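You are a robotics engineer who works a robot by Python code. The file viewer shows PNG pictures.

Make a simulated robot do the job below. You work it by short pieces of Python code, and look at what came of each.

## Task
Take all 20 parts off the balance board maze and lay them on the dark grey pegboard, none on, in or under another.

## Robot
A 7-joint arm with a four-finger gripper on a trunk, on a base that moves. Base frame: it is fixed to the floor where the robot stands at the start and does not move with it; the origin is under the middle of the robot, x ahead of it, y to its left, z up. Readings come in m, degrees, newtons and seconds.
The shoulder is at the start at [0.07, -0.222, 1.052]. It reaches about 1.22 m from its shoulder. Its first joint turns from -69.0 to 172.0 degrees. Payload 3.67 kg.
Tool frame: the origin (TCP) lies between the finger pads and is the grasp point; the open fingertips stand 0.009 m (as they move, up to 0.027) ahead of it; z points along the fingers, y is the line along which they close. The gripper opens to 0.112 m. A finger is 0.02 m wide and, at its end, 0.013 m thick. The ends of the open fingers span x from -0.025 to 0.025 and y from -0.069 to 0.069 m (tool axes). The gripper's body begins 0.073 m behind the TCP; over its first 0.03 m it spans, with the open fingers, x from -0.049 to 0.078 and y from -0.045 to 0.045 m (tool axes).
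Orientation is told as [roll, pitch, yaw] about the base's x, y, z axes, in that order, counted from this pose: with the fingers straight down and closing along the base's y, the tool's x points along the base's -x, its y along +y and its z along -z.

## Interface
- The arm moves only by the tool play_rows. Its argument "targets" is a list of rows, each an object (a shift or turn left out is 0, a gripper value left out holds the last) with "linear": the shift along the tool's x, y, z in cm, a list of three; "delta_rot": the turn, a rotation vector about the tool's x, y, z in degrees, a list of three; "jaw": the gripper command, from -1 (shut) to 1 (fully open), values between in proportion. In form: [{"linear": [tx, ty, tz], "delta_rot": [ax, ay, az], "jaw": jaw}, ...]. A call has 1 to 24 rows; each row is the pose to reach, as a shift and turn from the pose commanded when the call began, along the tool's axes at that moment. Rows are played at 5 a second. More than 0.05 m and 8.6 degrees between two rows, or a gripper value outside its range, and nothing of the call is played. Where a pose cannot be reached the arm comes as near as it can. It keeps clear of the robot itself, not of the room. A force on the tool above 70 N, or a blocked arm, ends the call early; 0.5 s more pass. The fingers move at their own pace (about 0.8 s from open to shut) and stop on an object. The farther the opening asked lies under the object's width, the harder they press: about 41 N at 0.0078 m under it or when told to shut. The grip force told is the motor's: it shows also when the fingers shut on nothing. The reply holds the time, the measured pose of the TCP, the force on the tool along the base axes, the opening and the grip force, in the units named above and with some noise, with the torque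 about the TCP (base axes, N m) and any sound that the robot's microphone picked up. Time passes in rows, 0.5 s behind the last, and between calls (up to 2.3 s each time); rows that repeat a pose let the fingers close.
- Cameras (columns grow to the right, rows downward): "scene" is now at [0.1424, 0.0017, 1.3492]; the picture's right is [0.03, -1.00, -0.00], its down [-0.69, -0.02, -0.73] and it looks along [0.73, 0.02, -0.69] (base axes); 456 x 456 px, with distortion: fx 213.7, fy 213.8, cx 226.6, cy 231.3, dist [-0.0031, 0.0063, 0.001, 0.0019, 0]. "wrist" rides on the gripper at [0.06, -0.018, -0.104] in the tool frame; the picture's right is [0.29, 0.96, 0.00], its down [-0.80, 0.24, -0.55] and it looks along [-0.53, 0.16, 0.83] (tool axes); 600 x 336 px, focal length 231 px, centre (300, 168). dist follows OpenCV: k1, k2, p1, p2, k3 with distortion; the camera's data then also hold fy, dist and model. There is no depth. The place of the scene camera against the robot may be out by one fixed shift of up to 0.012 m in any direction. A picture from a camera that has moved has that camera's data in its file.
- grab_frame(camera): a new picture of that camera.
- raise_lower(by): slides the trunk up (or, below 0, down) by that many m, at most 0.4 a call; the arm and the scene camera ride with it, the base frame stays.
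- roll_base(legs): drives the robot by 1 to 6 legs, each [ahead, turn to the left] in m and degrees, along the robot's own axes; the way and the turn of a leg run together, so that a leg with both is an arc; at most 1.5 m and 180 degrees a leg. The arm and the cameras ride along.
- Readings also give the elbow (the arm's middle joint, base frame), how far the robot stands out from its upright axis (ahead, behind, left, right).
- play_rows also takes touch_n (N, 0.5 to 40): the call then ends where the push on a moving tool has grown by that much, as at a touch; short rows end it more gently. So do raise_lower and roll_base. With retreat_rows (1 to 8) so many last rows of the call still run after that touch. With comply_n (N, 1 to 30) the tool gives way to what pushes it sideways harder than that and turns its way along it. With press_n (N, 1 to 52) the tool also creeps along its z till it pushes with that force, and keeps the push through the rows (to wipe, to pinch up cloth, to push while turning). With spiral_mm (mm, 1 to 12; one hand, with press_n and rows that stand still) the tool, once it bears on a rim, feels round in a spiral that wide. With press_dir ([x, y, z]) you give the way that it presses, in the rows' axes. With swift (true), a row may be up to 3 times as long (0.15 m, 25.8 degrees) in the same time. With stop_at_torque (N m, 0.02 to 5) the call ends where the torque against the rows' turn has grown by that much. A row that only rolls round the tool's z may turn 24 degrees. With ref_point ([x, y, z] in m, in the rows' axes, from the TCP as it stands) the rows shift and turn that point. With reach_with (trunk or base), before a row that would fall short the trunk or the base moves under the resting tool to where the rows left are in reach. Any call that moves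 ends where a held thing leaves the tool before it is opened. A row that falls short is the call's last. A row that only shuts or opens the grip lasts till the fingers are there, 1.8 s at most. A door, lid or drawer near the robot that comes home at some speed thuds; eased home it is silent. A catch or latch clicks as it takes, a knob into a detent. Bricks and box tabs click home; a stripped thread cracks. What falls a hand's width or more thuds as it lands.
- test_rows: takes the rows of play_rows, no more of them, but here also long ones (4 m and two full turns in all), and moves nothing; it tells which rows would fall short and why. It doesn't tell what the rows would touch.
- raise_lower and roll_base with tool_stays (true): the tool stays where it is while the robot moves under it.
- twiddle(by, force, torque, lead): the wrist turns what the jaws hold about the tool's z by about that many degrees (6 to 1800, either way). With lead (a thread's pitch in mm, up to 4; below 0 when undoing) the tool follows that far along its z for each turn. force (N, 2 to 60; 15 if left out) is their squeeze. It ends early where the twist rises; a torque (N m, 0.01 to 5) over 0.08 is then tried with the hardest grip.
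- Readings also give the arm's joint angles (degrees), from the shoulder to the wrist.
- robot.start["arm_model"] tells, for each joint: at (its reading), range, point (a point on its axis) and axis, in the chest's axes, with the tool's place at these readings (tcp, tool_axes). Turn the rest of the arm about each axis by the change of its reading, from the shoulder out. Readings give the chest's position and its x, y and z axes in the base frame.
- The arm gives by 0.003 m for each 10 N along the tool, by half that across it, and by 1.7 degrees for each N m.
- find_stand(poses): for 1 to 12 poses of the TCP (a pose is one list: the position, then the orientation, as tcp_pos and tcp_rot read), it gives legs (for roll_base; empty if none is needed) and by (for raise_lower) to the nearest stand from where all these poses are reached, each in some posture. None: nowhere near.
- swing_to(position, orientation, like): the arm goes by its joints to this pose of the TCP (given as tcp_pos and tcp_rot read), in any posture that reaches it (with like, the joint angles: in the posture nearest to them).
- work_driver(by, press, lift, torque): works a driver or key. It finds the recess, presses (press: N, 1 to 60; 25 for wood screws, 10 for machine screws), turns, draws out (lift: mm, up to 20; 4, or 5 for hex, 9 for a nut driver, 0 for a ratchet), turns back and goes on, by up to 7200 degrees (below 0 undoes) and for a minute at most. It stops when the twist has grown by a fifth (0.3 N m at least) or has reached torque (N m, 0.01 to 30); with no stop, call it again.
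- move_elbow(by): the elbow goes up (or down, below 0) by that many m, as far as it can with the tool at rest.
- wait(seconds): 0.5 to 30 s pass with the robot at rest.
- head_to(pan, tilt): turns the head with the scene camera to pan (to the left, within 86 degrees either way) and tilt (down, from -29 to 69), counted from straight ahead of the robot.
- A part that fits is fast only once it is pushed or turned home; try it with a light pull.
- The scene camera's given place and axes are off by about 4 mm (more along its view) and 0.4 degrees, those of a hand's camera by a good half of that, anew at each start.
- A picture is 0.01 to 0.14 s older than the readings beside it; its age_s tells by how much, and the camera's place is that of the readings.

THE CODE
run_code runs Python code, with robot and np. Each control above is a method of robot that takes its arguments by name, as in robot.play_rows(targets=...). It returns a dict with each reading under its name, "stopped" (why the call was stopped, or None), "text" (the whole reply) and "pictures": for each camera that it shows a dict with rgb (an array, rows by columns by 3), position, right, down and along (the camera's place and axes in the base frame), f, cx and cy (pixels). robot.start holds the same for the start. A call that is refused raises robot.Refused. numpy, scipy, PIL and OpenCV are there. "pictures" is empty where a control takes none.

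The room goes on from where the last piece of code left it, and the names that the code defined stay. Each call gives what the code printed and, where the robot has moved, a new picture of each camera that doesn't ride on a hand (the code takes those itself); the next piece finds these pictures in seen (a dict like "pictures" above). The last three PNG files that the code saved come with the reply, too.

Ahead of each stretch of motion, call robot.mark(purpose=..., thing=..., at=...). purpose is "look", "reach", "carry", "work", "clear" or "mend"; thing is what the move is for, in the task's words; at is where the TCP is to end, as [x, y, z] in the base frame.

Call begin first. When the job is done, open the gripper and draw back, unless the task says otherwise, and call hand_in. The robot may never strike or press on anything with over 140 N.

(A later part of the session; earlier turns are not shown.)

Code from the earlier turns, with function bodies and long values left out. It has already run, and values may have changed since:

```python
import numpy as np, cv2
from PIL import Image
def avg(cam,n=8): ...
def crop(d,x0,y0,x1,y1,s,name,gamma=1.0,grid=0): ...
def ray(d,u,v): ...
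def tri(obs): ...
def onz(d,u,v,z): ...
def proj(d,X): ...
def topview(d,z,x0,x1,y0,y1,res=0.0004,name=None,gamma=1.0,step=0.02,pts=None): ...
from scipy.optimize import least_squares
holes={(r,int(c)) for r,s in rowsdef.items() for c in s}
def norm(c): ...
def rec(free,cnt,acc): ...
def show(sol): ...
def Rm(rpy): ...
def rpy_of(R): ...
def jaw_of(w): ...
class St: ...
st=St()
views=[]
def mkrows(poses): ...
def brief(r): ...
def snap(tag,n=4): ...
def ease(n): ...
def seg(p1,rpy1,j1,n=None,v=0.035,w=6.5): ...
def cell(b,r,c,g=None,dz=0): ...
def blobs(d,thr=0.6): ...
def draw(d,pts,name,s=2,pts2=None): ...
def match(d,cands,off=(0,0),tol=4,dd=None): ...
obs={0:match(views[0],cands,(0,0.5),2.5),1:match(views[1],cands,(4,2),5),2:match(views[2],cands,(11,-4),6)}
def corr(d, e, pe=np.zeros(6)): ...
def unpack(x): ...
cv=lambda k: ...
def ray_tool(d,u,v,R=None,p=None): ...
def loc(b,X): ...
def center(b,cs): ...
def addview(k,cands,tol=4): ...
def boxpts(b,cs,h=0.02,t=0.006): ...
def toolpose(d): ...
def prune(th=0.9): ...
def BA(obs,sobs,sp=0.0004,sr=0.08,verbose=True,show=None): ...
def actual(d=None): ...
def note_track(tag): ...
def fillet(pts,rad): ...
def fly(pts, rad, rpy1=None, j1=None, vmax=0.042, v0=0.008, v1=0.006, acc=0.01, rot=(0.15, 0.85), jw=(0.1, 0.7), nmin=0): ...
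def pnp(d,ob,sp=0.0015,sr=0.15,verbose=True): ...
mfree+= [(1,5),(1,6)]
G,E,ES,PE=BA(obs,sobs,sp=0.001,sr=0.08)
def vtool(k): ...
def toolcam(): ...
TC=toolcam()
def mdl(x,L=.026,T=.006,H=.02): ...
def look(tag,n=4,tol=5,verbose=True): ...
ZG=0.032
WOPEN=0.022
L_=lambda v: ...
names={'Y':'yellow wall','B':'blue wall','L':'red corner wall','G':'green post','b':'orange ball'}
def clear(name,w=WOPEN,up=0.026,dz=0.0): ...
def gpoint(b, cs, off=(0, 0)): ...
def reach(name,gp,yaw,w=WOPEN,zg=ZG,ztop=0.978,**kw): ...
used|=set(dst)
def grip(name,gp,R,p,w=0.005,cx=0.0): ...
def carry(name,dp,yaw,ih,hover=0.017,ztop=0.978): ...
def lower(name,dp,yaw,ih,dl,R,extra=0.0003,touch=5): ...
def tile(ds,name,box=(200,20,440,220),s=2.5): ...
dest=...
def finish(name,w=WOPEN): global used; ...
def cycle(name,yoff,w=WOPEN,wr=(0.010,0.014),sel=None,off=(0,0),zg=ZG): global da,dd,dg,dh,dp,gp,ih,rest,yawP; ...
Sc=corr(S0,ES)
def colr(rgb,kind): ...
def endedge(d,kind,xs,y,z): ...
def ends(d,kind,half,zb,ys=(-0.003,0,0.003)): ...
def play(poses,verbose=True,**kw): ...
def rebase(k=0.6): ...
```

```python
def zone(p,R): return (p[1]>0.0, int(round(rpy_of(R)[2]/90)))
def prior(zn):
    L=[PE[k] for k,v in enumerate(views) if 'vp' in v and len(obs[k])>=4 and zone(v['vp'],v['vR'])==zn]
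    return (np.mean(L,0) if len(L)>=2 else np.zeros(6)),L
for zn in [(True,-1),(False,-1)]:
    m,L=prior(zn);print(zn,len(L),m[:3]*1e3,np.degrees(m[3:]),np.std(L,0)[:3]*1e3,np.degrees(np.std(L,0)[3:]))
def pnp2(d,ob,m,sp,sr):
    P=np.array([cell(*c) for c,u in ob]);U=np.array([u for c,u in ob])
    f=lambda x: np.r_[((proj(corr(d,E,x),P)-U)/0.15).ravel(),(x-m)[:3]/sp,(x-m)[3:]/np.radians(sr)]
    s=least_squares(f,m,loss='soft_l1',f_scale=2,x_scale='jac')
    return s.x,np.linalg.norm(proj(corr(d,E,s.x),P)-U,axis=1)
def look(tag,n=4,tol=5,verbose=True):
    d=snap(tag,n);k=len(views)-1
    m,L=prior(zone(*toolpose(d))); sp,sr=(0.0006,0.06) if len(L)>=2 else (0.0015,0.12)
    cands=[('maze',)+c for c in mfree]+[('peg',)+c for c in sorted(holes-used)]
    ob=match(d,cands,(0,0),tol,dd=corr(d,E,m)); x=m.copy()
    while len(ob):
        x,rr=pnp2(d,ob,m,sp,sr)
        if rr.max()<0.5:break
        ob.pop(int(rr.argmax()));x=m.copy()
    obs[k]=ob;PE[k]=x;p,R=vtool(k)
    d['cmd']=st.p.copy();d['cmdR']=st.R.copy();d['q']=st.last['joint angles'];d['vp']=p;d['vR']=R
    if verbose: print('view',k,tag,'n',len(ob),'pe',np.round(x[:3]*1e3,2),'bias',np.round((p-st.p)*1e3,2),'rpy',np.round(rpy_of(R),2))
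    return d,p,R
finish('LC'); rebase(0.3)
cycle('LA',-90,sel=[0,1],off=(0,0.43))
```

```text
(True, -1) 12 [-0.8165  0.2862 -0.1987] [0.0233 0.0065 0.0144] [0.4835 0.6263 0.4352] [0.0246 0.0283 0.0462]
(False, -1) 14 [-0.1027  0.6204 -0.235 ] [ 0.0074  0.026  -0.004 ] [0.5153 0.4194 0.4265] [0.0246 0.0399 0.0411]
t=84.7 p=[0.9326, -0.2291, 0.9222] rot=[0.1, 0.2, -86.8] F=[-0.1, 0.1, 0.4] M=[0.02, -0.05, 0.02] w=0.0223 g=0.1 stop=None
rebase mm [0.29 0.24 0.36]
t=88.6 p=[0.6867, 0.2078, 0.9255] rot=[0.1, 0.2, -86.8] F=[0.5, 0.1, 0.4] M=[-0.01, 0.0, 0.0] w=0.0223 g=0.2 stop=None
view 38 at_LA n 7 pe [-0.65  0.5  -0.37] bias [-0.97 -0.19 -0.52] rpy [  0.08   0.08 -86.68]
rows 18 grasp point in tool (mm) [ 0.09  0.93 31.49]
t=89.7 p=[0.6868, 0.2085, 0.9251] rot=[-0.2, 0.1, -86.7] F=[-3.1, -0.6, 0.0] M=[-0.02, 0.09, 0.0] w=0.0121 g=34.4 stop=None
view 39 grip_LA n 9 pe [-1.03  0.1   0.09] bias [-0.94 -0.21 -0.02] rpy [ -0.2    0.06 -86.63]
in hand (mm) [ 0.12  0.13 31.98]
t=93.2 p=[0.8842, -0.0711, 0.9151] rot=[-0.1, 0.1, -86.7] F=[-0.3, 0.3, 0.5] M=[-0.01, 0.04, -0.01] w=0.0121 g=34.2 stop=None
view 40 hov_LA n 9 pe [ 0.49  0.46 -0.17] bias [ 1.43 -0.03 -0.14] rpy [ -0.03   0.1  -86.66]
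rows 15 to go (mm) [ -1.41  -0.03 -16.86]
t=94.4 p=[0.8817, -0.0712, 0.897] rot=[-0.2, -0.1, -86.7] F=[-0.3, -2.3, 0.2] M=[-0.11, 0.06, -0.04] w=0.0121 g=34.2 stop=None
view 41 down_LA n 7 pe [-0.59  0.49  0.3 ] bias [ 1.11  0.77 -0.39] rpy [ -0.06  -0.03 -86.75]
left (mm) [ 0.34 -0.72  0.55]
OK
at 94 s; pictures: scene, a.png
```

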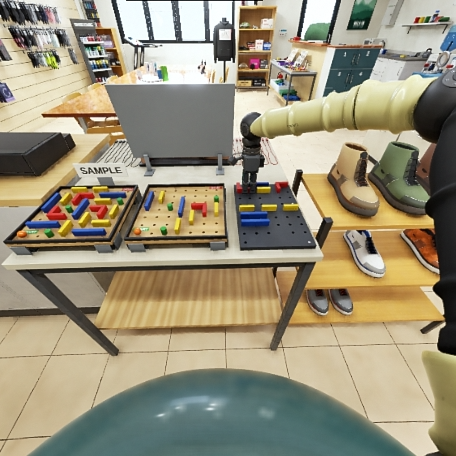

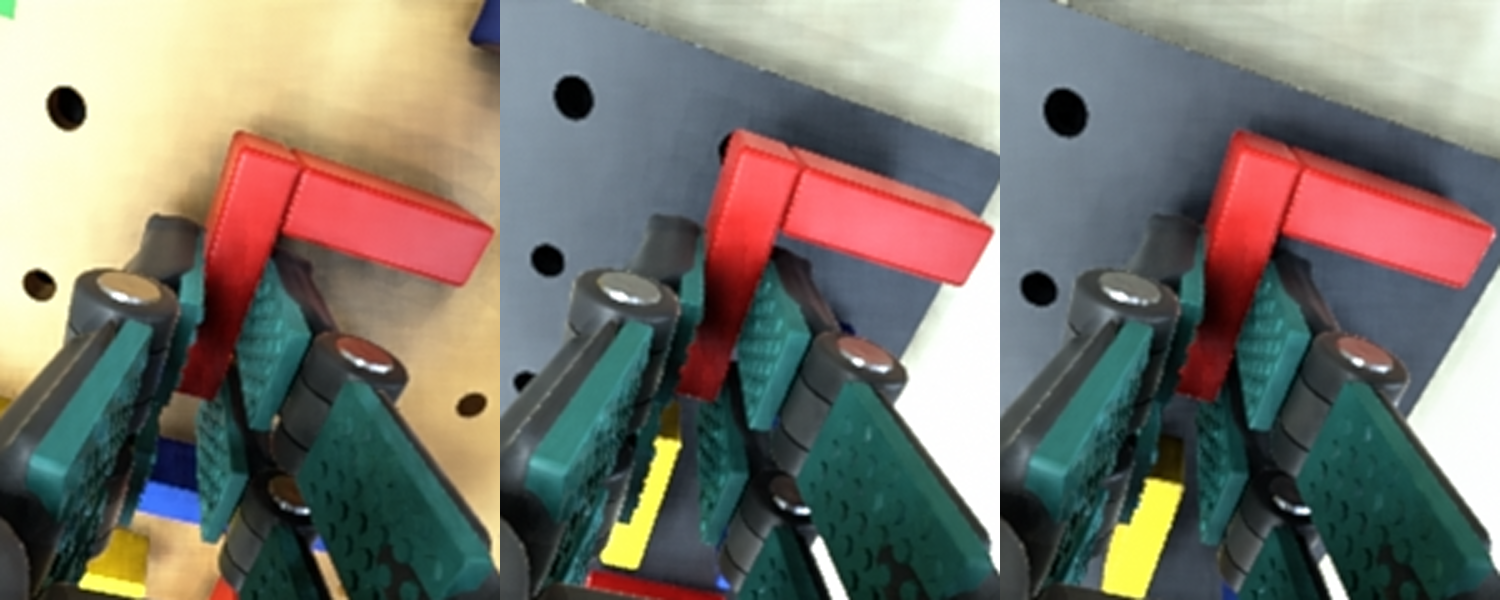

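```python
finish('LA'); rebase(0.3)
cycle('LB',-90,sel=[0,1],off=(0,-0.43))
print(st.last['joint angles'],st.last['elbow'])
```

```text
t=95.8 p=[0.8814, -0.0732, 0.9254] rot=[-0.2, 0.0, -86.7] F=[0.5, -0.3, 0.8] M=[0.02, -0.01, 0.04] w=0.0220 g=0.1 stop=None
rebase mm [ 0.05  0.03 -0.08]
t=98.7 p=[0.7301, 0.1245, 0.9241] rot=[-0.2, -0.1, -86.7] F=[-0.5, -0.2, -0.4] M=[0.01, -0.01, 0.0] w=0.0220 g=0.0 stop=None
view 42 at_LB n 11 pe [-0.47  0.51 -0.53] bias [-0.77  0.21 -0.71] rpy [ -0.18  -0.06 -86.7 ]
rows 12 grasp point in tool (mm) [-0.22  0.85 31.29]
t=99.8 p=[0.7321, 0.1249, 0.9252] rot=[-0.2, -0.1, -86.7] F=[-4.2, -0.4, 0.8] M=[0.02, 0.12, -0.03] w=0.0120 g=34.4 stop=None
view 43 grip_LB n 11 pe [-0.18  1.2   0.65] bias [-0.85 -0.37  0.27] rpy [ -0.19  -0.07 -86.7 ]
in hand (mm) [ 0.35  0.13 32.27]
t=102.8 p=[0.8429, -0.0786, 0.914] rot=[0.0, 0.1, -86.7] F=[0.7, -0.1, -0.7] M=[0.01, 0.0, 0.03] w=0.0120 g=34.2 stop=None
view 44 hov_LB n 10 pe [-0.18  0.7  -0.02] bias [ 1.32  1.65 -0.91] rpy [  0.04   0.15 -86.71]
rows 12 to go (mm) [ -1.34  -1.73 -16.09]
t=104.0 p=[0.8423, -0.0808, 0.899] rot=[0.0, 0.2, -86.7] F=[0.2, 1.5, -0.5] M=[0.09, -0.04, 0.01] w=0.0120 g=34.4 stop=None
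view 45 down_LB n 8 pe [0.76 0.2  0.05] bias [ 0.77  0.93 -0.17] rpy [ -0.02   0.24 -86.71]
left (mm) [ 0.58  0.67 -0.44]
OK
[120.4, 21.7, 49.7, 85.0, 123.0, 68.0, -46.7] [0.507, -0.3895, 1.2809]
at 104 s; pictures: scene, a.png
```

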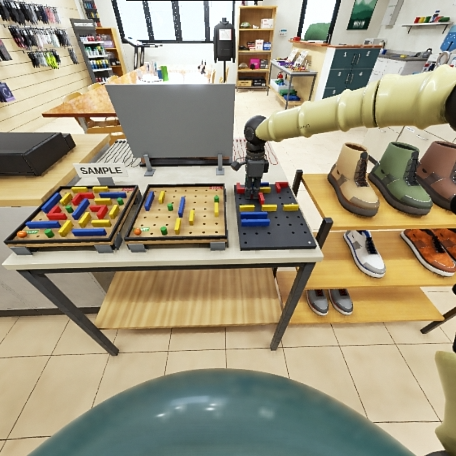

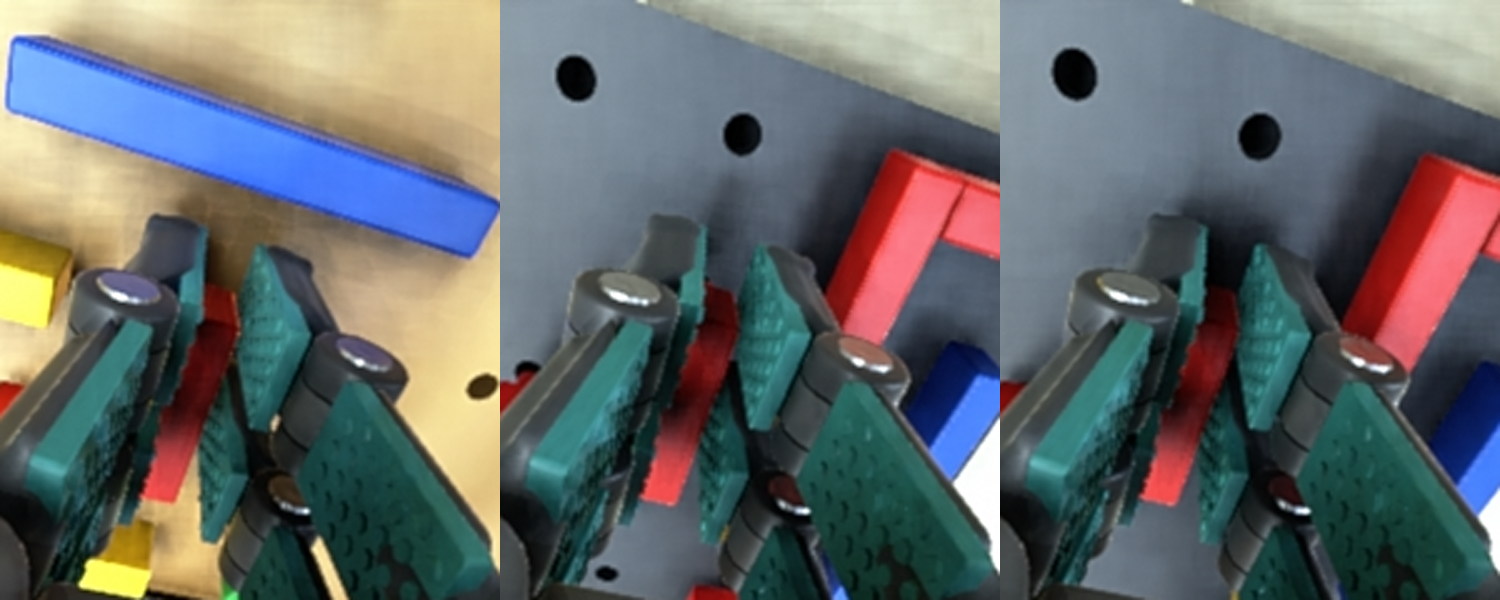

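```python
finish('LB'); rebase(0.3)
cycle('YV4',0,w=0.026)
print(st.last['joint angles'],st.last['elbow'])
```

```text
t=105.5 p=[0.841, -0.0803, 0.9248] rot=[0.1, 0.2, -86.7] F=[-0.6, 0.6, 0.7] M=[0.02, 0.0, -0.03] w=0.0224 g=0.0 stop=None
rebase mm [ 0.04  0.18 -0.11]
t=109.7 p=[0.7829, 0.2502, 0.9266] rot=[-0.1, 0.2, 3.4] F=[0.1, 0.0, -1.2] M=[0.02, 0.0, -0.01] w=0.0253 g=0.0 stop=None
view 46 at_YV4 n 10 pe [-1.   -0.24 -0.17] bias [-1.12 -1.57  0.67] rpy [-0.15  0.31  3.6 ]
rows 19 grasp point in tool (mm) [-1.4   1.58 32.66]
t=110.7 p=[0.7834, 0.2524, 0.9283] rot=[0.0, 0.1, 3.4] F=[-0.3, -1.6, 1.3] M=[-0.04, 0.05, -0.04] w=0.0118 g=34.4 stop=None
view 47 grip_YV4 n 10 pe [-0.76 -0.81  0.4 ] bias [-0.64 -1.65  1.39] rpy [0.03 0.13 3.53]
in hand (mm) [-0.82  0.02 33.38]
t=113.6 p=[0.8189, -0.0375, 0.9189] rot=[0.0, 0.0, 3.4] F=[0.1, 0.5, -0.1] M=[-0.01, 0.0, 0.03] w=0.0118 g=34.4 stop=None
view 48 hov_YV4 n 12 pe [0.35 0.25 0.13] bias [-0.08 -1.13  1.46] rpy [0.03 0.02 3.48]
rows 13 to go (mm) [  0.09   1.11 -18.46]
t=114.7 p=[0.8196, -0.0364, 0.8995] rot=[-0.1, 0.1, 3.4] F=[1.1, -2.3, 3.7] M=[-0.04, 0.08, 0.0] w=0.0118 g=34.2 stop=None
view 49 down_YV4 n 9 pe [-1.36 -0.03  0.16] bias [-0.5  -0.89  1.55] rpy [-0.12  0.06  3.39]
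left (mm) [ 0.44 -0.15  0.2 ]
OK
[112.6, 23.9, 64.0, 87.2, 112.1, 75.9, -127.6] [0.5269, -0.4054, 1.2251]
at 115 s; pictures: scene, a.png
```

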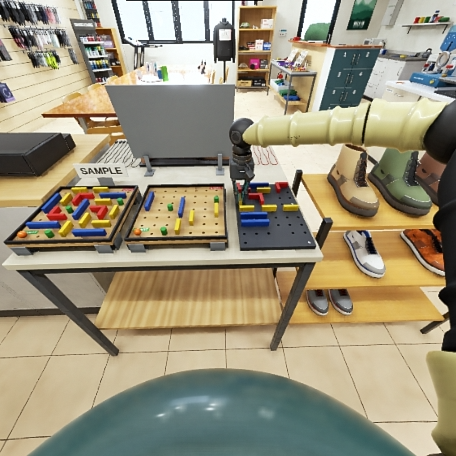

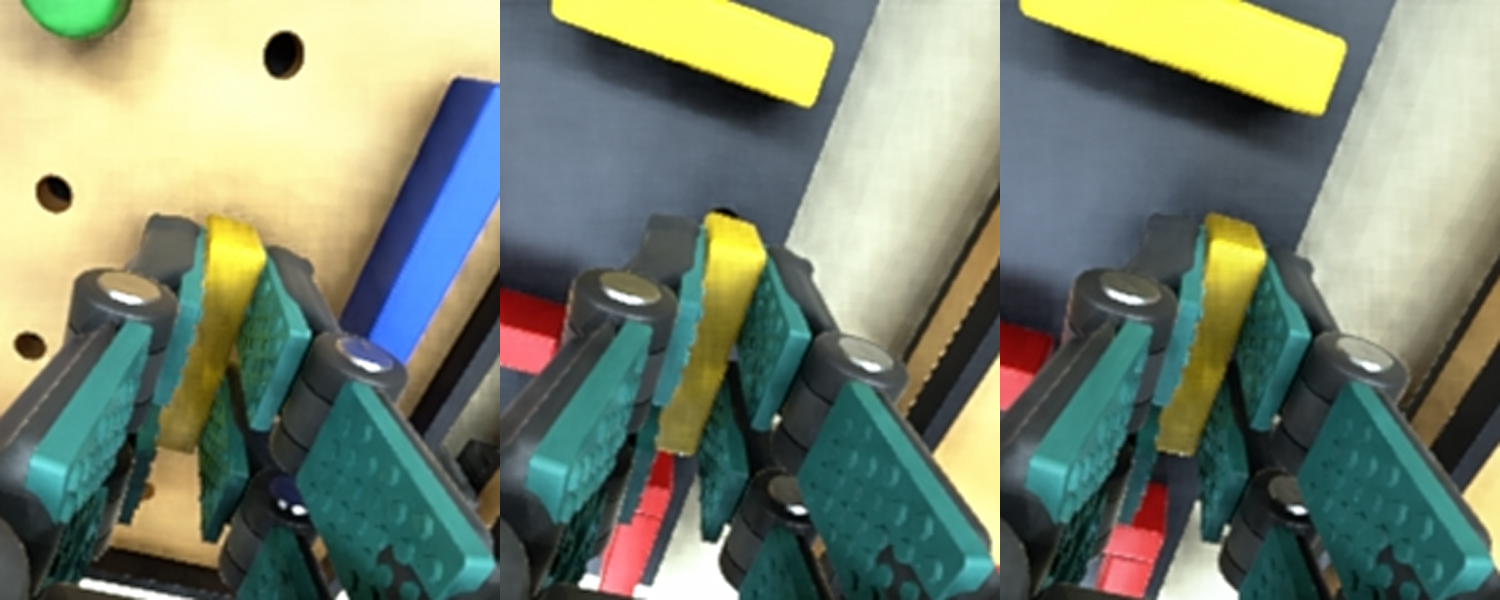

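```python
print('near post',tri([(Sc,327.5,219.3),(cv(7),66,212)]))
print('far post',tri([(Sc,298.5,171),(cv(7),505,291)]))
print(gpoint('peg',dest['YV3']),gpoint('peg',dest['BV1']))
crop(views[36],0,0,600,336,2,'a.png',grid=50)
```

```text
near post (array([ 0.6554, -0.3049,  0.919 ]), [1.0934865194835391e-05, 1.0934865194826455e-05])
far post (array([ 0.9803, -0.2864,  0.915 ]), [0.0020518006938829055, 0.002051800693883476])
[ 0.8718 -0.2341  0.866 ] [ 0.6922 -0.2445  0.866 ]
at 115 s; pictures: a.png
```

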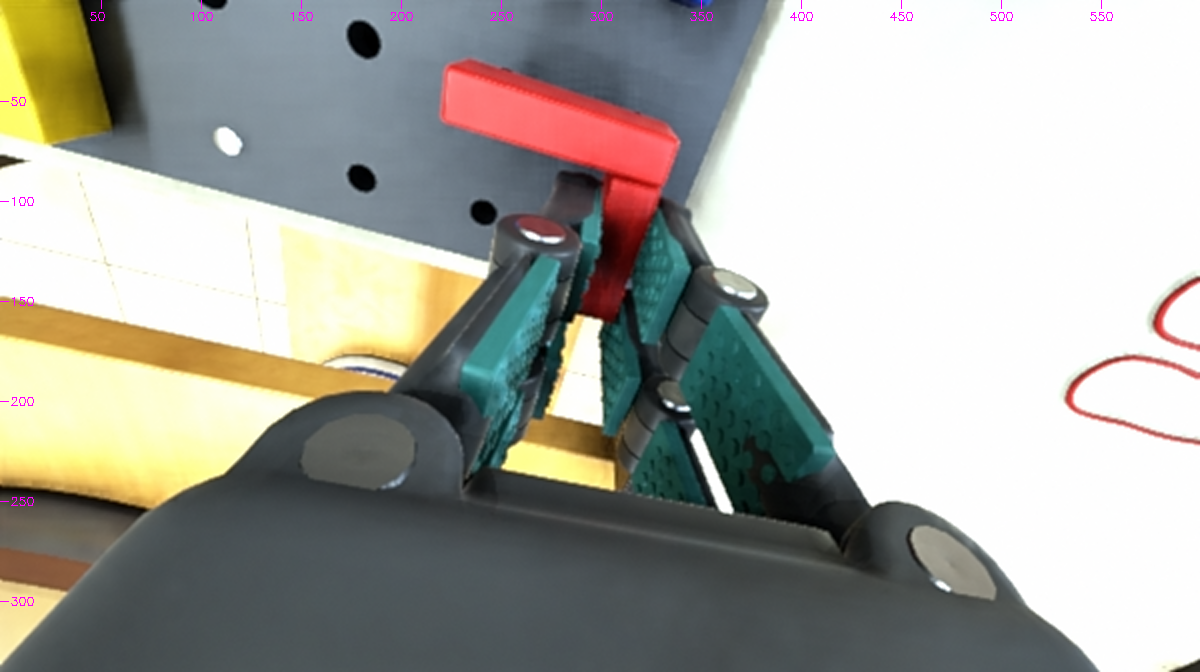

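```python
finish('YV4'); rebase(0.3)
cycle('YV3',0)
print(st.last['joint angles'],st.last['elbow'])
```

```text
t=116.6 p=[0.8203, -0.0362, 0.9246] rot=[0.0, 0.1, 3.4] F=[-1.1, 0.6, 0.2] M=[0.01, 0.02, 0.0] w=0.0224 g=0.1 stop=None
rebase mm [-0.18 -0.39  0.38]
t=118.8 p=[0.7165, 0.0486, 0.926] rot=[0.0, 0.1, 3.4] F=[-0.9, -0.5, 0.1] M=[0.01, 0.0, -0.01] w=0.0224 g=0.1 stop=None
view 50 at_YV3 n 8 pe [ 1.28 -0.51  0.18] bias [ 1.49  0.3  -1.04] rpy [0.02 0.14 3.52]
rows 9 grasp point in tool (mm) [ 1.43 -0.22 30.96]
t=119.5 p=[0.7168, 0.0482, 0.9255] rot=[0.0, 0.1, 3.4] F=[0.0, -1.3, 0.3] M=[0.0, 0.01, 0.03] w=0.0120 g=34.9 stop=None
view 51 grip_YV3 n 10 pe [ 1.14 -0.56  0.43] bias [ 1.66 -0.26 -1.29] rpy [0.03 0.13 3.51]
in hand (mm) [ 1.57  0.34 30.72]
t=122.8 p=[0.8741, -0.2335, 0.9124] rot=[0.0, 0.1, 3.4] F=[0.4, 0.9, -0.5] M=[0.0, 0.01, -0.04] w=0.0120 g=34.3 stop=None
view 52 hov_YV3 n 2 pe [ 0.87  0.38 -0.15] bias [ 2.04 -0.24 -1.69] rpy [0.08 0.07 3.44]
rows 14 to go (mm) [ -2.     0.2  -15.31]
t=123.9 p=[0.8719, -0.2334, 0.8975] rot=[0.0, 0.1, 3.4] F=[0.5, 0.0, 0.5] M=[0.0, 0.03, 0.0] w=0.0120 g=35.0 stop=None
view 53 down_YV3 n 2 pe [ 0.01 -0.74 -0.42] bias [ 1.81 -0.27 -0.48] rpy [0.11 0.11 3.4 ]
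left (mm) [ 0.26  0.02 -0.91]
OK
[111.8, 36.4, 62.4, 81.6, 109.7, 79.2, -144.4] [0.4834, -0.5068, 1.2001]
at 124 s; pictures: scene, a.png
```

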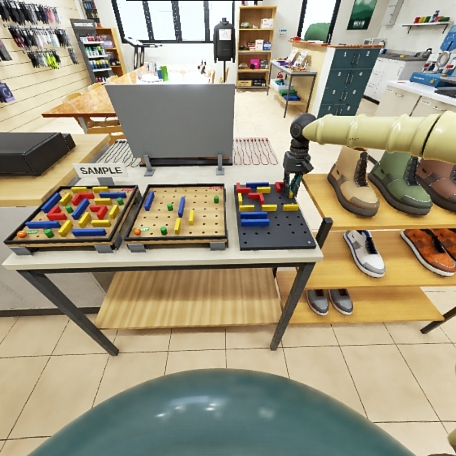

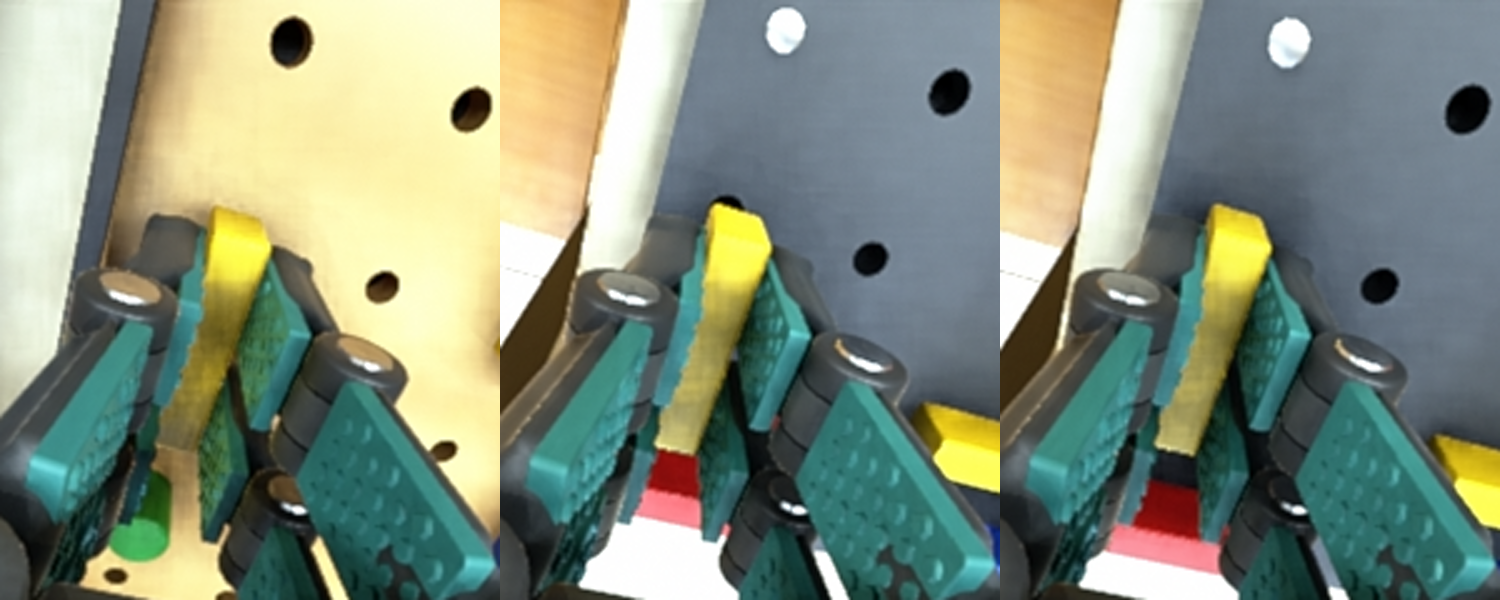

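```python
def wblobs(d):
    g=d['rgb'].min(2).astype(np.float32); bg=cv2.medianBlur(g.astype(np.uint8),41).astype(np.float32)
    n,lab,stats,cen=cv2.connectedComponentsWithStats((g>bg+45).astype(np.uint8)); out=[]
    for i in range(1,n):
        x,y,w,h,a=stats[i]
        if 15<a<500 and max(w,h)<30 and a>0.55*w*h and x>1 and y>1: out.append((*cen[i],a))
    return np.array(out).reshape(-1,3)
for k in (7,36,37,52,53):
    B=wblobs(views[k])
    for c in [(5,5),(0,5)]:
        u=proj(cv(k),cell('peg',*c))[0]; e=np.linalg.norm(B[:,:2]-u,axis=1)
        if len(e) and e.min()<5: print(k,c,B[e.argmin(),:2]-u)
_match=match
def match(d,cands,off=(0,0),tol=4,dd=None):
    out=_match(d,cands,off,tol,dd); B=wblobs(d)
    for c in [(5,5),(0,5)]:
        u=proj(dd or d,cell('peg',*c))[0]; e=np.linalg.norm(B[:,:2]-u,axis=1)
        if len(e) and e.min()<tol: out.append((('peg',)+c,B[e.argmin(),:2]))
    return out
```

```text
36 (5, 5) [-0.5949  0.2597]
37 (5, 5) [-0.8034  0.3961]
52 (5, 5) [ 0.151 -0.088]
53 (5, 5) [ 0.1811 -0.1296]
at 124 s; pictures: none, as the robot has not moved
```

```python
finish('YV3'); rebase(0.3)
cycle('YV2',0)
print(st.last['joint angles'],st.last['elbow'])
```

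```text
t=125.3 p=[0.8717, -0.2335, 0.9235] rot=[0.1, 0.1, 3.4] F=[0.3, 0.8, 0.2] M=[0.03, 0.0, 0.01] w=0.0221 g=0.1 stop=None
rebase mm [ 0.52 -0.04 -0.34]
t=128.7 p=[0.6724, 0.1259, 0.9264] rot=[0.0, 0.1, 3.4] F=[-1.1, -0.5, -0.3] M=[0.0, 0.0, -0.02] w=0.0224 g=0.0 stop=None
view 54 at_YV2 n 13 pe [-0.32 -1.8   0.5 ] bias [ 0.64 -0.94  0.35] rpy [-0.02  0.15  3.54]
rows 15 grasp point in tool (mm) [ 0.49  0.99 32.35]
t=129.5 p=[0.6722, 0.1252, 0.9261] rot=[0.0, 0.2, 3.4] F=[-1.0, 1.0, 0.8] M=[0.04, -0.01, 0.02] w=0.0119 g=34.9 stop=None
view 55 grip_YV2 n 13 pe [-0.4  -1.73  0.52] bias [ 0.96 -1.3   0.25] rpy [0.02 0.18 3.54]
in hand (mm) [ 0.77  0.35 32.25]
t=133.0 p=[0.8309, -0.1969, 0.9155] rot=[0.1, 0.2, 3.4] F=[-0.4, 0.1, -1.1] M=[0.0, 0.04, -0.04] w=0.0119 g=34.0 stop=None
view 56 hov_YV2 n 1 pe [-0.07  0.47  0.2 ] bias [ 0.4  -0.59  0.42] rpy [0.04 0.15 3.45]
rows 15 to go (mm) [ -0.31   0.57 -17.42]
t=134.1 p=[0.8298, -0.197, 0.8985] rot=[0.0, 0.2, 3.4] F=[-1.0, 0.0, 3.6] M=[0.04, 0.09, 0.01] w=0.0119 g=33.8 stop=None
view 57 down_YV2 n 1 pe [-0.24  0.47  0.16] bias [ 1.2  -1.32  0.16] rpy [0.1  0.12 3.39]
left (mm) [-0.82  0.7   0.56]
OK
[113.5, 36.9, 62.0, 89.1, 109.4, 77.7, -138.0] [0.4754, -0.5083, 1.2125]
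at 134 s; pictures: scene, a.png
```

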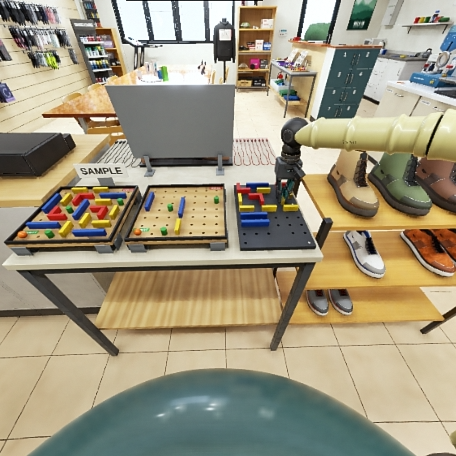

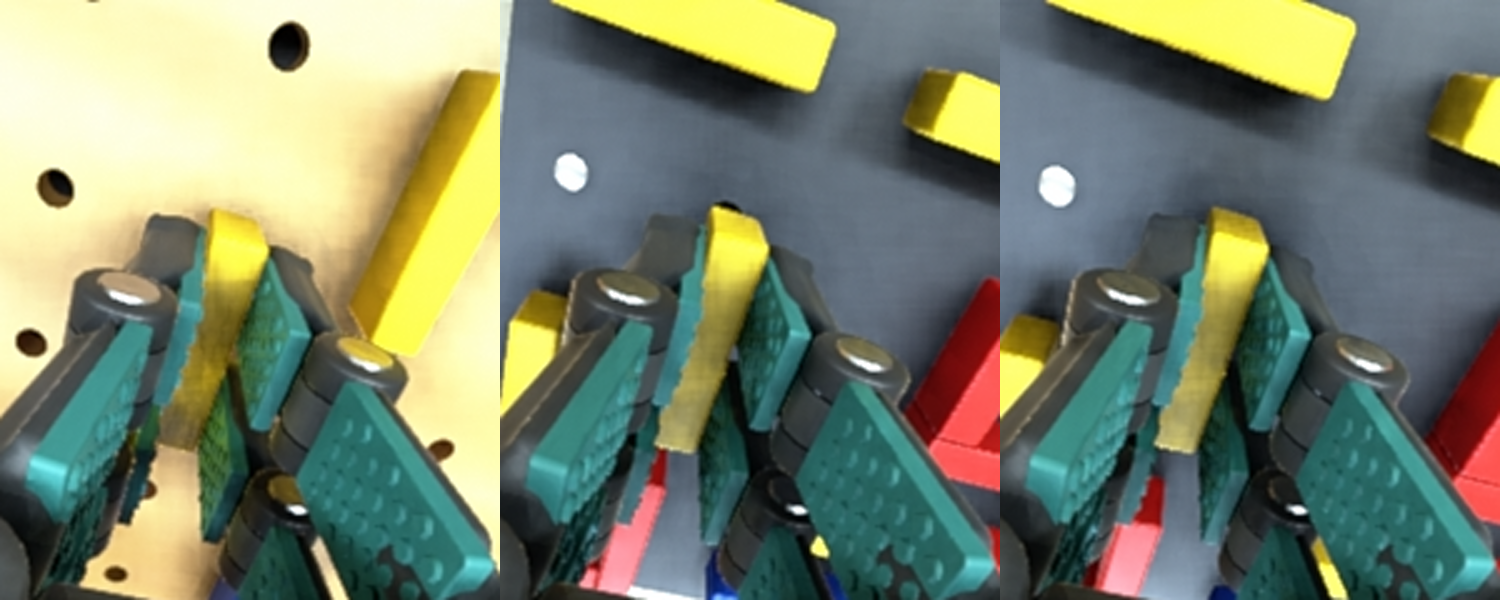

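```python
finish('YV2'); rebase(0.3)
cycle('YV1',0)
print(st.last['joint angles'],st.last['elbow'])
```

```text
t=135.5 p=[0.8301, -0.1965, 0.9239] rot=[0.1, 0.2, 3.4] F=[0.0, 0.4, 0.5] M=[-0.01, 0.01, 0.02] w=0.0227 g=0.1 stop=None
rebase mm [ 0.24 -0.31  0.09]
t=138.9 p=[0.6307, 0.1611, 0.925] rot=[0.0, 0.1, 3.4] F=[-0.7, 0.0, 0.0] M=[-0.02, 0.01, 0.01] w=0.0227 g=0.1 stop=None
view 58 at_YV1 n 10 pe [-1.14 -1.1  -0.04] bias [ 1.56 -2.46 -1.01] rpy [-0.01  0.17  3.56]
rows 15 grasp point in tool (mm) [ 1.31  2.56 30.99]
t=139.9 p=[0.6297, 0.163, 0.9246] rot=[-0.2, 0.1, 3.3] F=[-0.7, -2.2, 0.3] M=[-0.08, 0.03, -0.05] w=0.0119 g=27.1 stop=None
view 59 grip_YV1 n 11 pe [ 1.   -1.69  0.03] bias [ 0.97 -2.62 -0.95] rpy [-0.22  0.32  3.44]
in hand (mm) [ 0.63  0.23 31.05]
t=143.3 p=[0.7079, -0.1634, 0.916] rot=[0.0, 0.2, 3.3] F=[-0.3, -0.2, 0.2] M=[-0.02, -0.02, 0.0] w=0.0119 g=26.6 stop=None
view 60 hov_YV1 n 13 pe [ 0.52  0.62 -0.15] bias [-0.31 -0.42  1.68] rpy [-0.07  0.21  3.35]
rows 15 to go (mm) [  0.42   0.46 -18.68]
t=144.4 p=[0.7093, -0.1628, 0.8962] rot=[0.0, 0.1, 3.3] F=[0.0, -1.3, 2.1] M=[-0.02, 0.04, -0.04] w=0.0119 g=26.9 stop=None
view 61 down_YV1 n 9 pe [ 1.95  0.48 -0.56] bias [ 0.46 -0.38  1.71] rpy [-0.08  0.24  3.32]
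left (mm) [-0.74 -0.03  0.27]
OK
[118.5, 41.7, 60.7, 108.4, 107.5, 75.2, -124.3] [0.4387, -0.5459, 1.232]
at 144 s; pictures: scene, a.png
```

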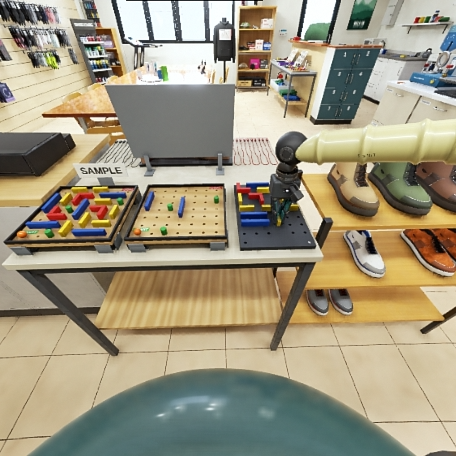

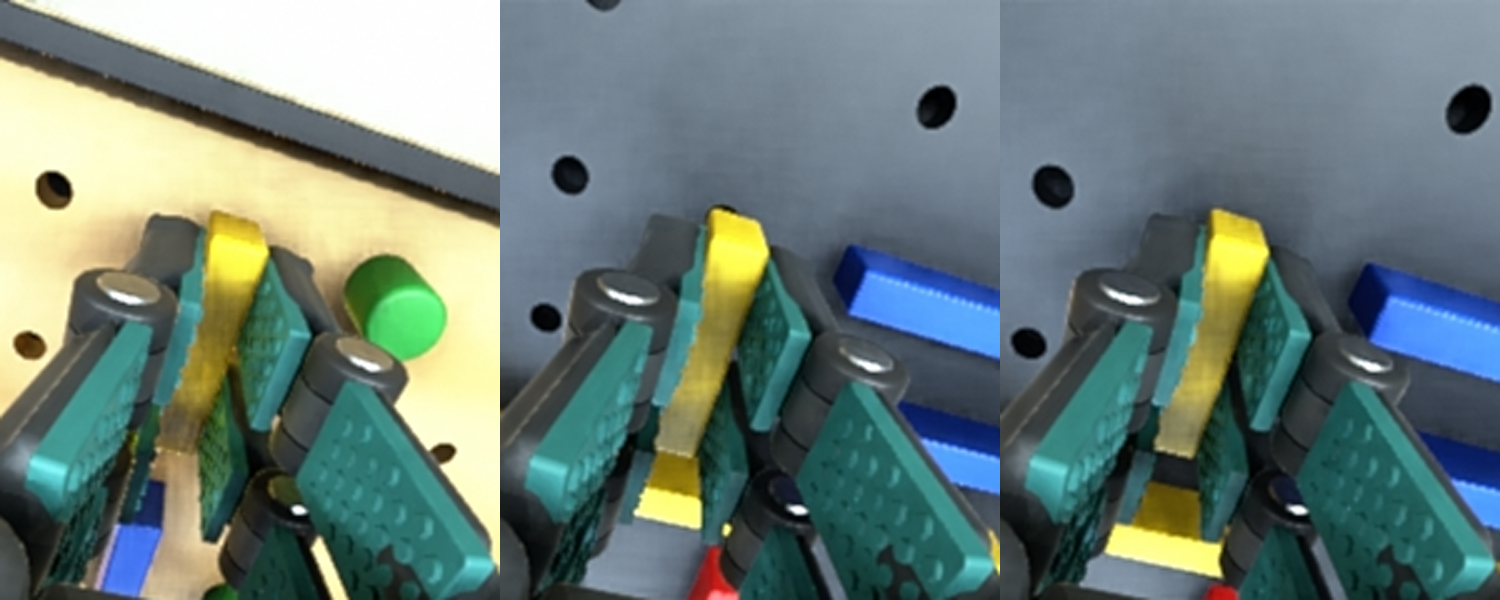

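```python
def reach(name,gp,yaw,w=WOPEN,zg=ZG,ztop=0.978,**kw):
    m,_=prior((True,int(round(yaw/90))))
    tgt=gp+[0,0,zg]-m[:3]*[1,1,0]; robot.mark(purpose='reach',thing=names[name[0]]+' on the maze',at=L_(tgt))
    rows=fly([np.r_[st.p[:2],ztop],np.r_[tgt[:2],ztop],tgt],[(0.05,0.05),(0.06,0.022)],rpy1=(0,0,yaw),j1=jaw_of(w),v0=0.012,v1=0.005,acc=0.008,rot=(0.08,0.75),**kw)
    r=play(rows); d,p,R=look('at_'+name)
    e=R.T@(gp-p); print('rows',len(rows),'grasp point in tool (mm)',np.round(e*1e3,2))
    return d,p,R
finish('YV1'); rebase(0.15)
cycle('BV1',0,w=0.025)
print(st.last['joint angles'],st.last['elbow'])
```

```text
t=145.9 p=[0.7055, -0.1621, 0.9218] rot=[0.0, 0.2, 3.3] F=[1.3, -0.3, 1.2] M=[-0.02, 0.02, -0.01] w=0.0224 g=0.1 stop=None
rebase mm [ 0.1  -0.22  0.05]
t=149.3 p=[0.7265, 0.1701, 0.9251] rot=[-0.3, -0.1, 3.4] F=[0.6, 0.3, 0.0] M=[0.02, 0.01, -0.02] w=0.0242 g=0.1 stop=None
view 62 at_BV1 n 13 pe [ 0.32 -1.16  0.38] bias [-1.07  0.44 -1.93] rpy [-0.21 -0.04  3.43]
rows 14 grasp point in tool (mm) [-0.93 -1.45 30.08]
t=150.1 p=[0.7276, 0.1684, 0.9247] rot=[-0.2, -0.1, 3.4] F=[0.0, 0.9, -0.1] M=[0.0, 0.0, -0.01] w=0.0121 g=34.3 stop=None
view 63 grip_BV1 n 14 pe [ 0.02 -1.01 -0.44] bias [-0.85 -0.21 -1.24] rpy [-0.15 -0.04  3.39]
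in hand (mm) [-0.75  0.64 30.76]
t=153.8 p=[0.6909, -0.2457, 0.9141] rot=[-0.2, -0.1, 3.3] F=[-0.8, -0.1, 0.2] M=[-0.02, 0.0, 0.01] w=0.0121 g=34.3 stop=None
view 64 hov_BV1 n 6 pe [ 1.03 -0.3  -0.36] bias [ 0.74 -1.21  0.99] rpy [-0.21 -0.05  3.2 ]
rows 16 to go (mm) [ -0.77   1.33 -17.99]
t=154.8 p=[0.6913, -0.2445, 0.8962] rot=[-0.2, -0.1, 3.3] F=[-0.3, -0.1, 2.8] M=[0.07, 0.08, 0.0] w=0.0121 g=34.0 stop=None
view 65 down_BV1 n 3 pe [ 0.77 -0.75 -0.42] bias [ 1.8  -1.37  1.17] rpy [-0.13  0.02  3.27]
left (mm) [-1.02  0.11  0.12]
OK
[120.4, 50.4, 58.8, 111.4, 105.3, 77.1, -129.2] [0.3865, -0.6046, 1.2179]
at 155 s; pictures: scene, a.png
```

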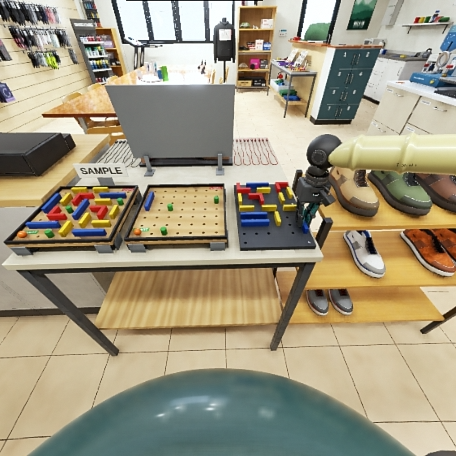

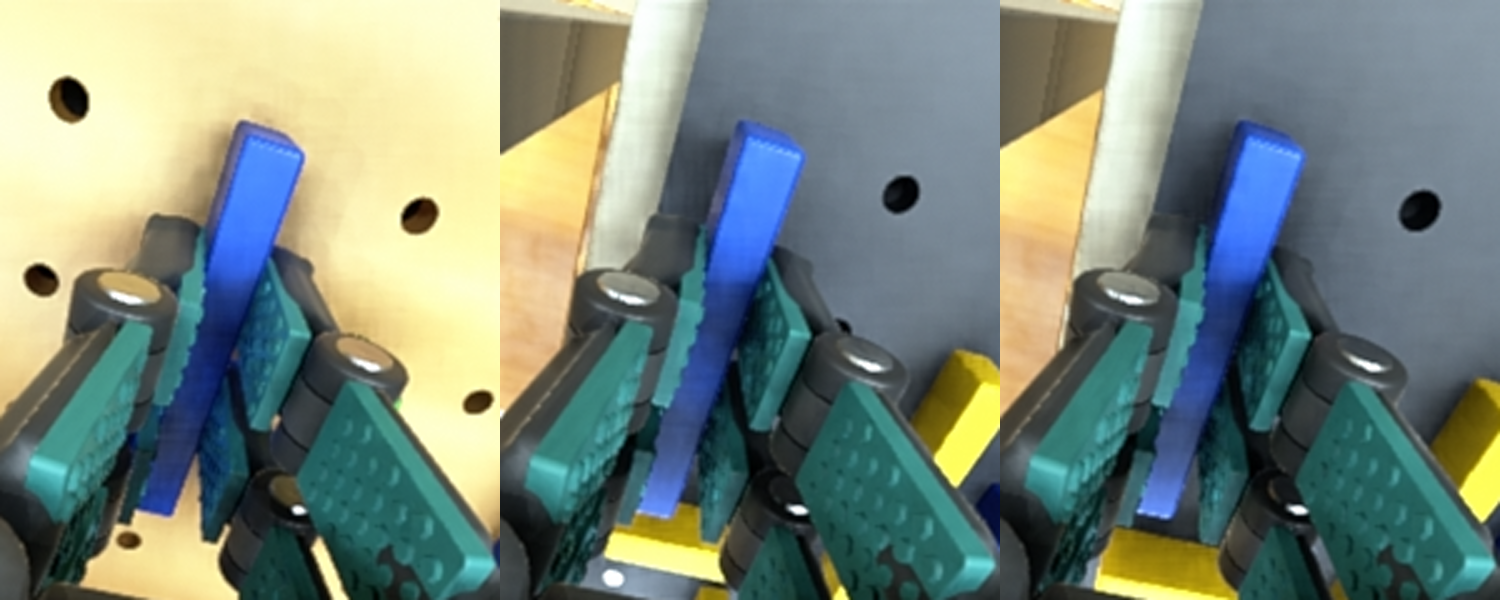

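```python
finish('BV1'); rebase(0.15)
cycle('BV2',0,zg=0.033)
print(st.last['joint angles'],st.last['elbow'])
```

```text
t=156.3 p=[0.6895, -0.2423, 0.9204] rot=[-0.1, -0.1, 3.2] F=[0.3, 0.1, 0.6] M=[0.01, 0.0, -0.01] w=0.0225 g=0.1 stop=None
rebase mm [ 0.02 -0.09 -0.04]
t=160.6 p=[0.7608, 0.2923, 0.9247] rot=[-0.2, 0.0, 3.2] F=[-1.1, 0.4, -1.2] M=[0.01, 0.02, 0.0] w=0.0225 g=0.1 stop=None
view 66 at_BV2 n 9 pe [-0.49 -0.13  0.18] bias [-0.13 -0.14 -0.89] rpy [-0.07  0.06  3.36]
rows 19 grasp point in tool (mm) [-0.12 -0.89 32.11]
t=161.8 p=[0.7611, 0.2912, 0.9263] rot=[-0.2, 0.0, 3.2] F=[0.0, 0.5, -0.2] M=[0.02, -0.02, 0.0] w=0.0121 g=26.4 stop=None
view 67 grip_BV2 n 9 pe [ 0.56 -0.6   0.2 ] bias [ 0.01 -0.42 -0.77] rpy [-0.1   0.05  3.31]
in hand (mm) [ 0.01  0.31 32.23]
t=165.8 p=[0.6893, -0.2053, 0.9144] rot=[-0.1, 0.1, 3.1] F=[-0.4, -0.1, -0.7] M=[0.0, -0.03, 0.0] w=0.0121 g=27.2 stop=None
view 68 hov_BV2 n 9 pe [ 0.65 -0.14  0.2 ] bias [-0.85 -0.69 -0.72] rpy [-0.11  0.07  3.06]
rows 18 to go (mm) [  0.88   0.75 -16.28]
t=166.9 p=[0.6883, -0.2035, 0.8987] rot=[0.0, -0.1, 3.6] F=[0.2, -0.8, -0.2] M=[-0.03, 0.01, -0.01] w=0.0121 g=26.5 stop=None
view 69 down_BV2 n 4 pe [ 0.47 -0.92  0.92] bias [-0.22 -0.88  0.35] rpy [-0.28  0.05  3.5 ]
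left (mm) [-0.64  0.28 -0.77]
OK
[119.7, 46.7, 59.9, 111.6, 106.1, 76.3, -126.0] [0.41, -0.5779, 1.2263]
at 167 s; pictures: scene, a.png
```

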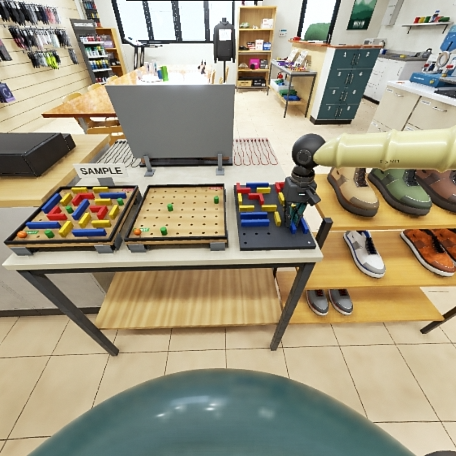

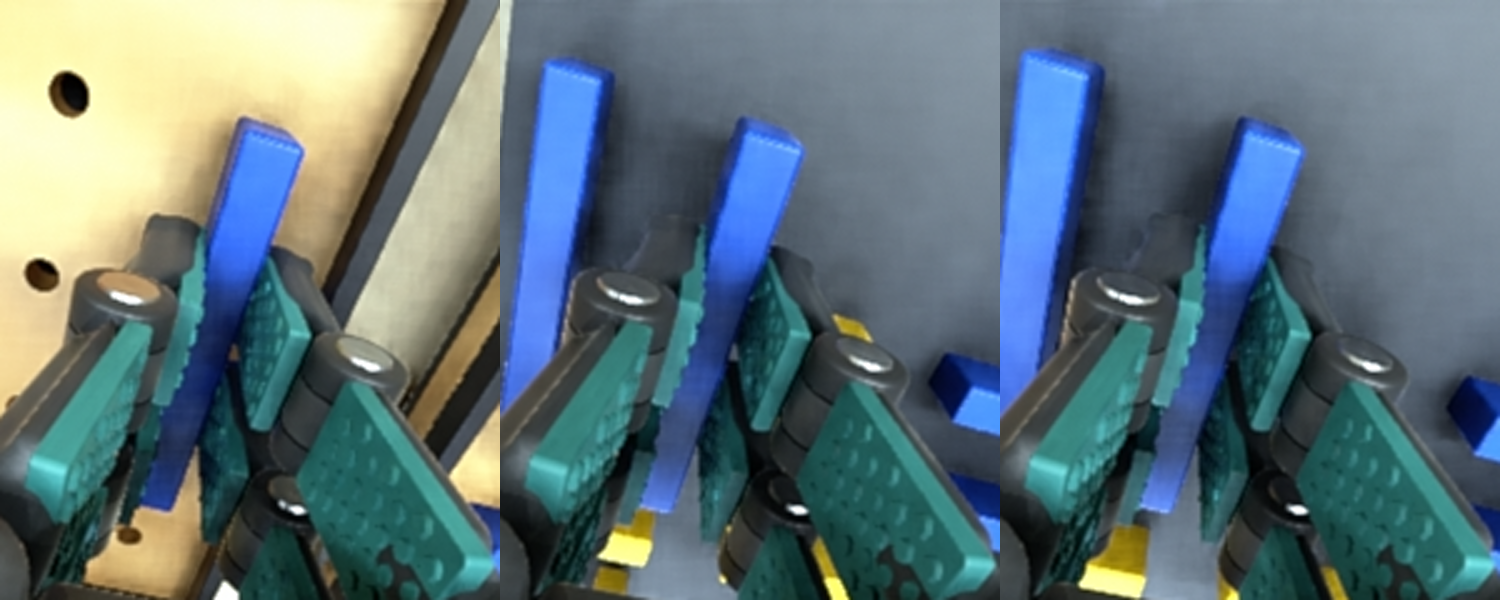

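```python
def sil(d,kind,seed,thr):
    m=(colr(d['rgb'],kind)>thr).astype(np.uint8); n,lab=cv2.connectedComponents(m); k=lab[int(seed[1]),int(seed[0])]
    big=cv2.resize(colr(d['rgb'],kind).astype(np.float32)*cv2.dilate((lab==k).astype(np.uint8),np.ones((3,3))),None,fx=4,fy=4,interpolation=cv2.INTER_LINEAR)
    cs,_=cv2.findContours((big>thr).astype(np.uint8),cv2.RETR_EXTERNAL,cv2.CHAIN_APPROX_NONE)
    return (max(cs,key=len)[:,0,:]+0.5)/4-0.5
def cyl_overlay(k,c,rad,h,name,box):
    d=cv(k);t=np.linspace(0,2*np.pi,24,endpoint=False);P=np.vstack([c+np.stack([rad*np.cos(t),rad*np.sin(t),0*t+z],1) for z in (0,h)])
    s=8;a=cv2.resize(np.clip(d['rgb'][box[1]:box[3],box[0]:box[2]],0,255).astype(np.uint8),None,fx=s,fy=s,interpolation=cv2.INTER_CUBIC)
    for u in proj(d,P): cv2.circle(a,(int((u[0]-box[0]+.5)*s),int((u[1]-box[1]+.5)*s)),2,(255,0,255),-1)
    return a
a=cyl_overlay(59,cell('maze',0,2),0.008,0.02,'',(340,85,415,160)); b=cyl_overlay(6,cell('maze',4,6),0.008,0.02,'',(390,135,465,210))
Image.fromarray(np.hstack([a,b])).save('a.png')
# ball: fit a cone to its outline
for k in (26,27):
    d=cv(k);u=proj(d,cell('maze',0,0)+[0,0,0.01])[0]
    rgb=d['rgb'];m=dict(d);m['rgb']=np.stack([rgb[...,0]-rgb[...,1]*1.0,0*rgb[...,0],0*rgb[...,0]],-1)
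    C=sil(m,'b',u+[0,12],70); rs=np.array([ray(d,*c)[1] for c in C[::3]])
    w_=np.linalg.lstsq(rs,np.ones(len(rs)),rcond=None)[0];ax=w_/np.linalg.norm(w_);half=np.arccos(1/np.linalg.norm(w_))
    o=d['position']; rad=0.01
    for i in range(10):
        zc=G['maze'][2]+np.sqrt(rad**2-0.004**2); dist=(zc-o[2])/ax[2]; rad=dist*np.sin(half)
    print(k,'ball radius',rad,'centre',loc('maze',o+ax*dist))
# fingertip corners, fully open
TC0=TC
def tiptri(ul,ur,w):
    o,r1=ray(TC,*ul);o,r2=ray(TC,*ur)
    return o+r1*(-w/2-o[1])/r1[1],o+r2*(w/2-o[1])/r2[1]
crop(views[0],170,55,230,115,10,'b.png',grid=5); crop(views[0],385,120,445,180,10,'c.png',grid=5)
print(tiptri((196,68.7),(415,134.8),0.112))
```

```text
26 ball radius 0.010450457220712993 centre [-0.1205  0.12    0.0097]
27 ball radius 0.010361268058051029 centre [-0.1204  0.12    0.0096]
(array([ 0.0239, -0.056 ,  0.0085]), array([0.0246, 0.056 , 0.0057]))
at 167 s; pictures: a.png, b.png, c.png
```

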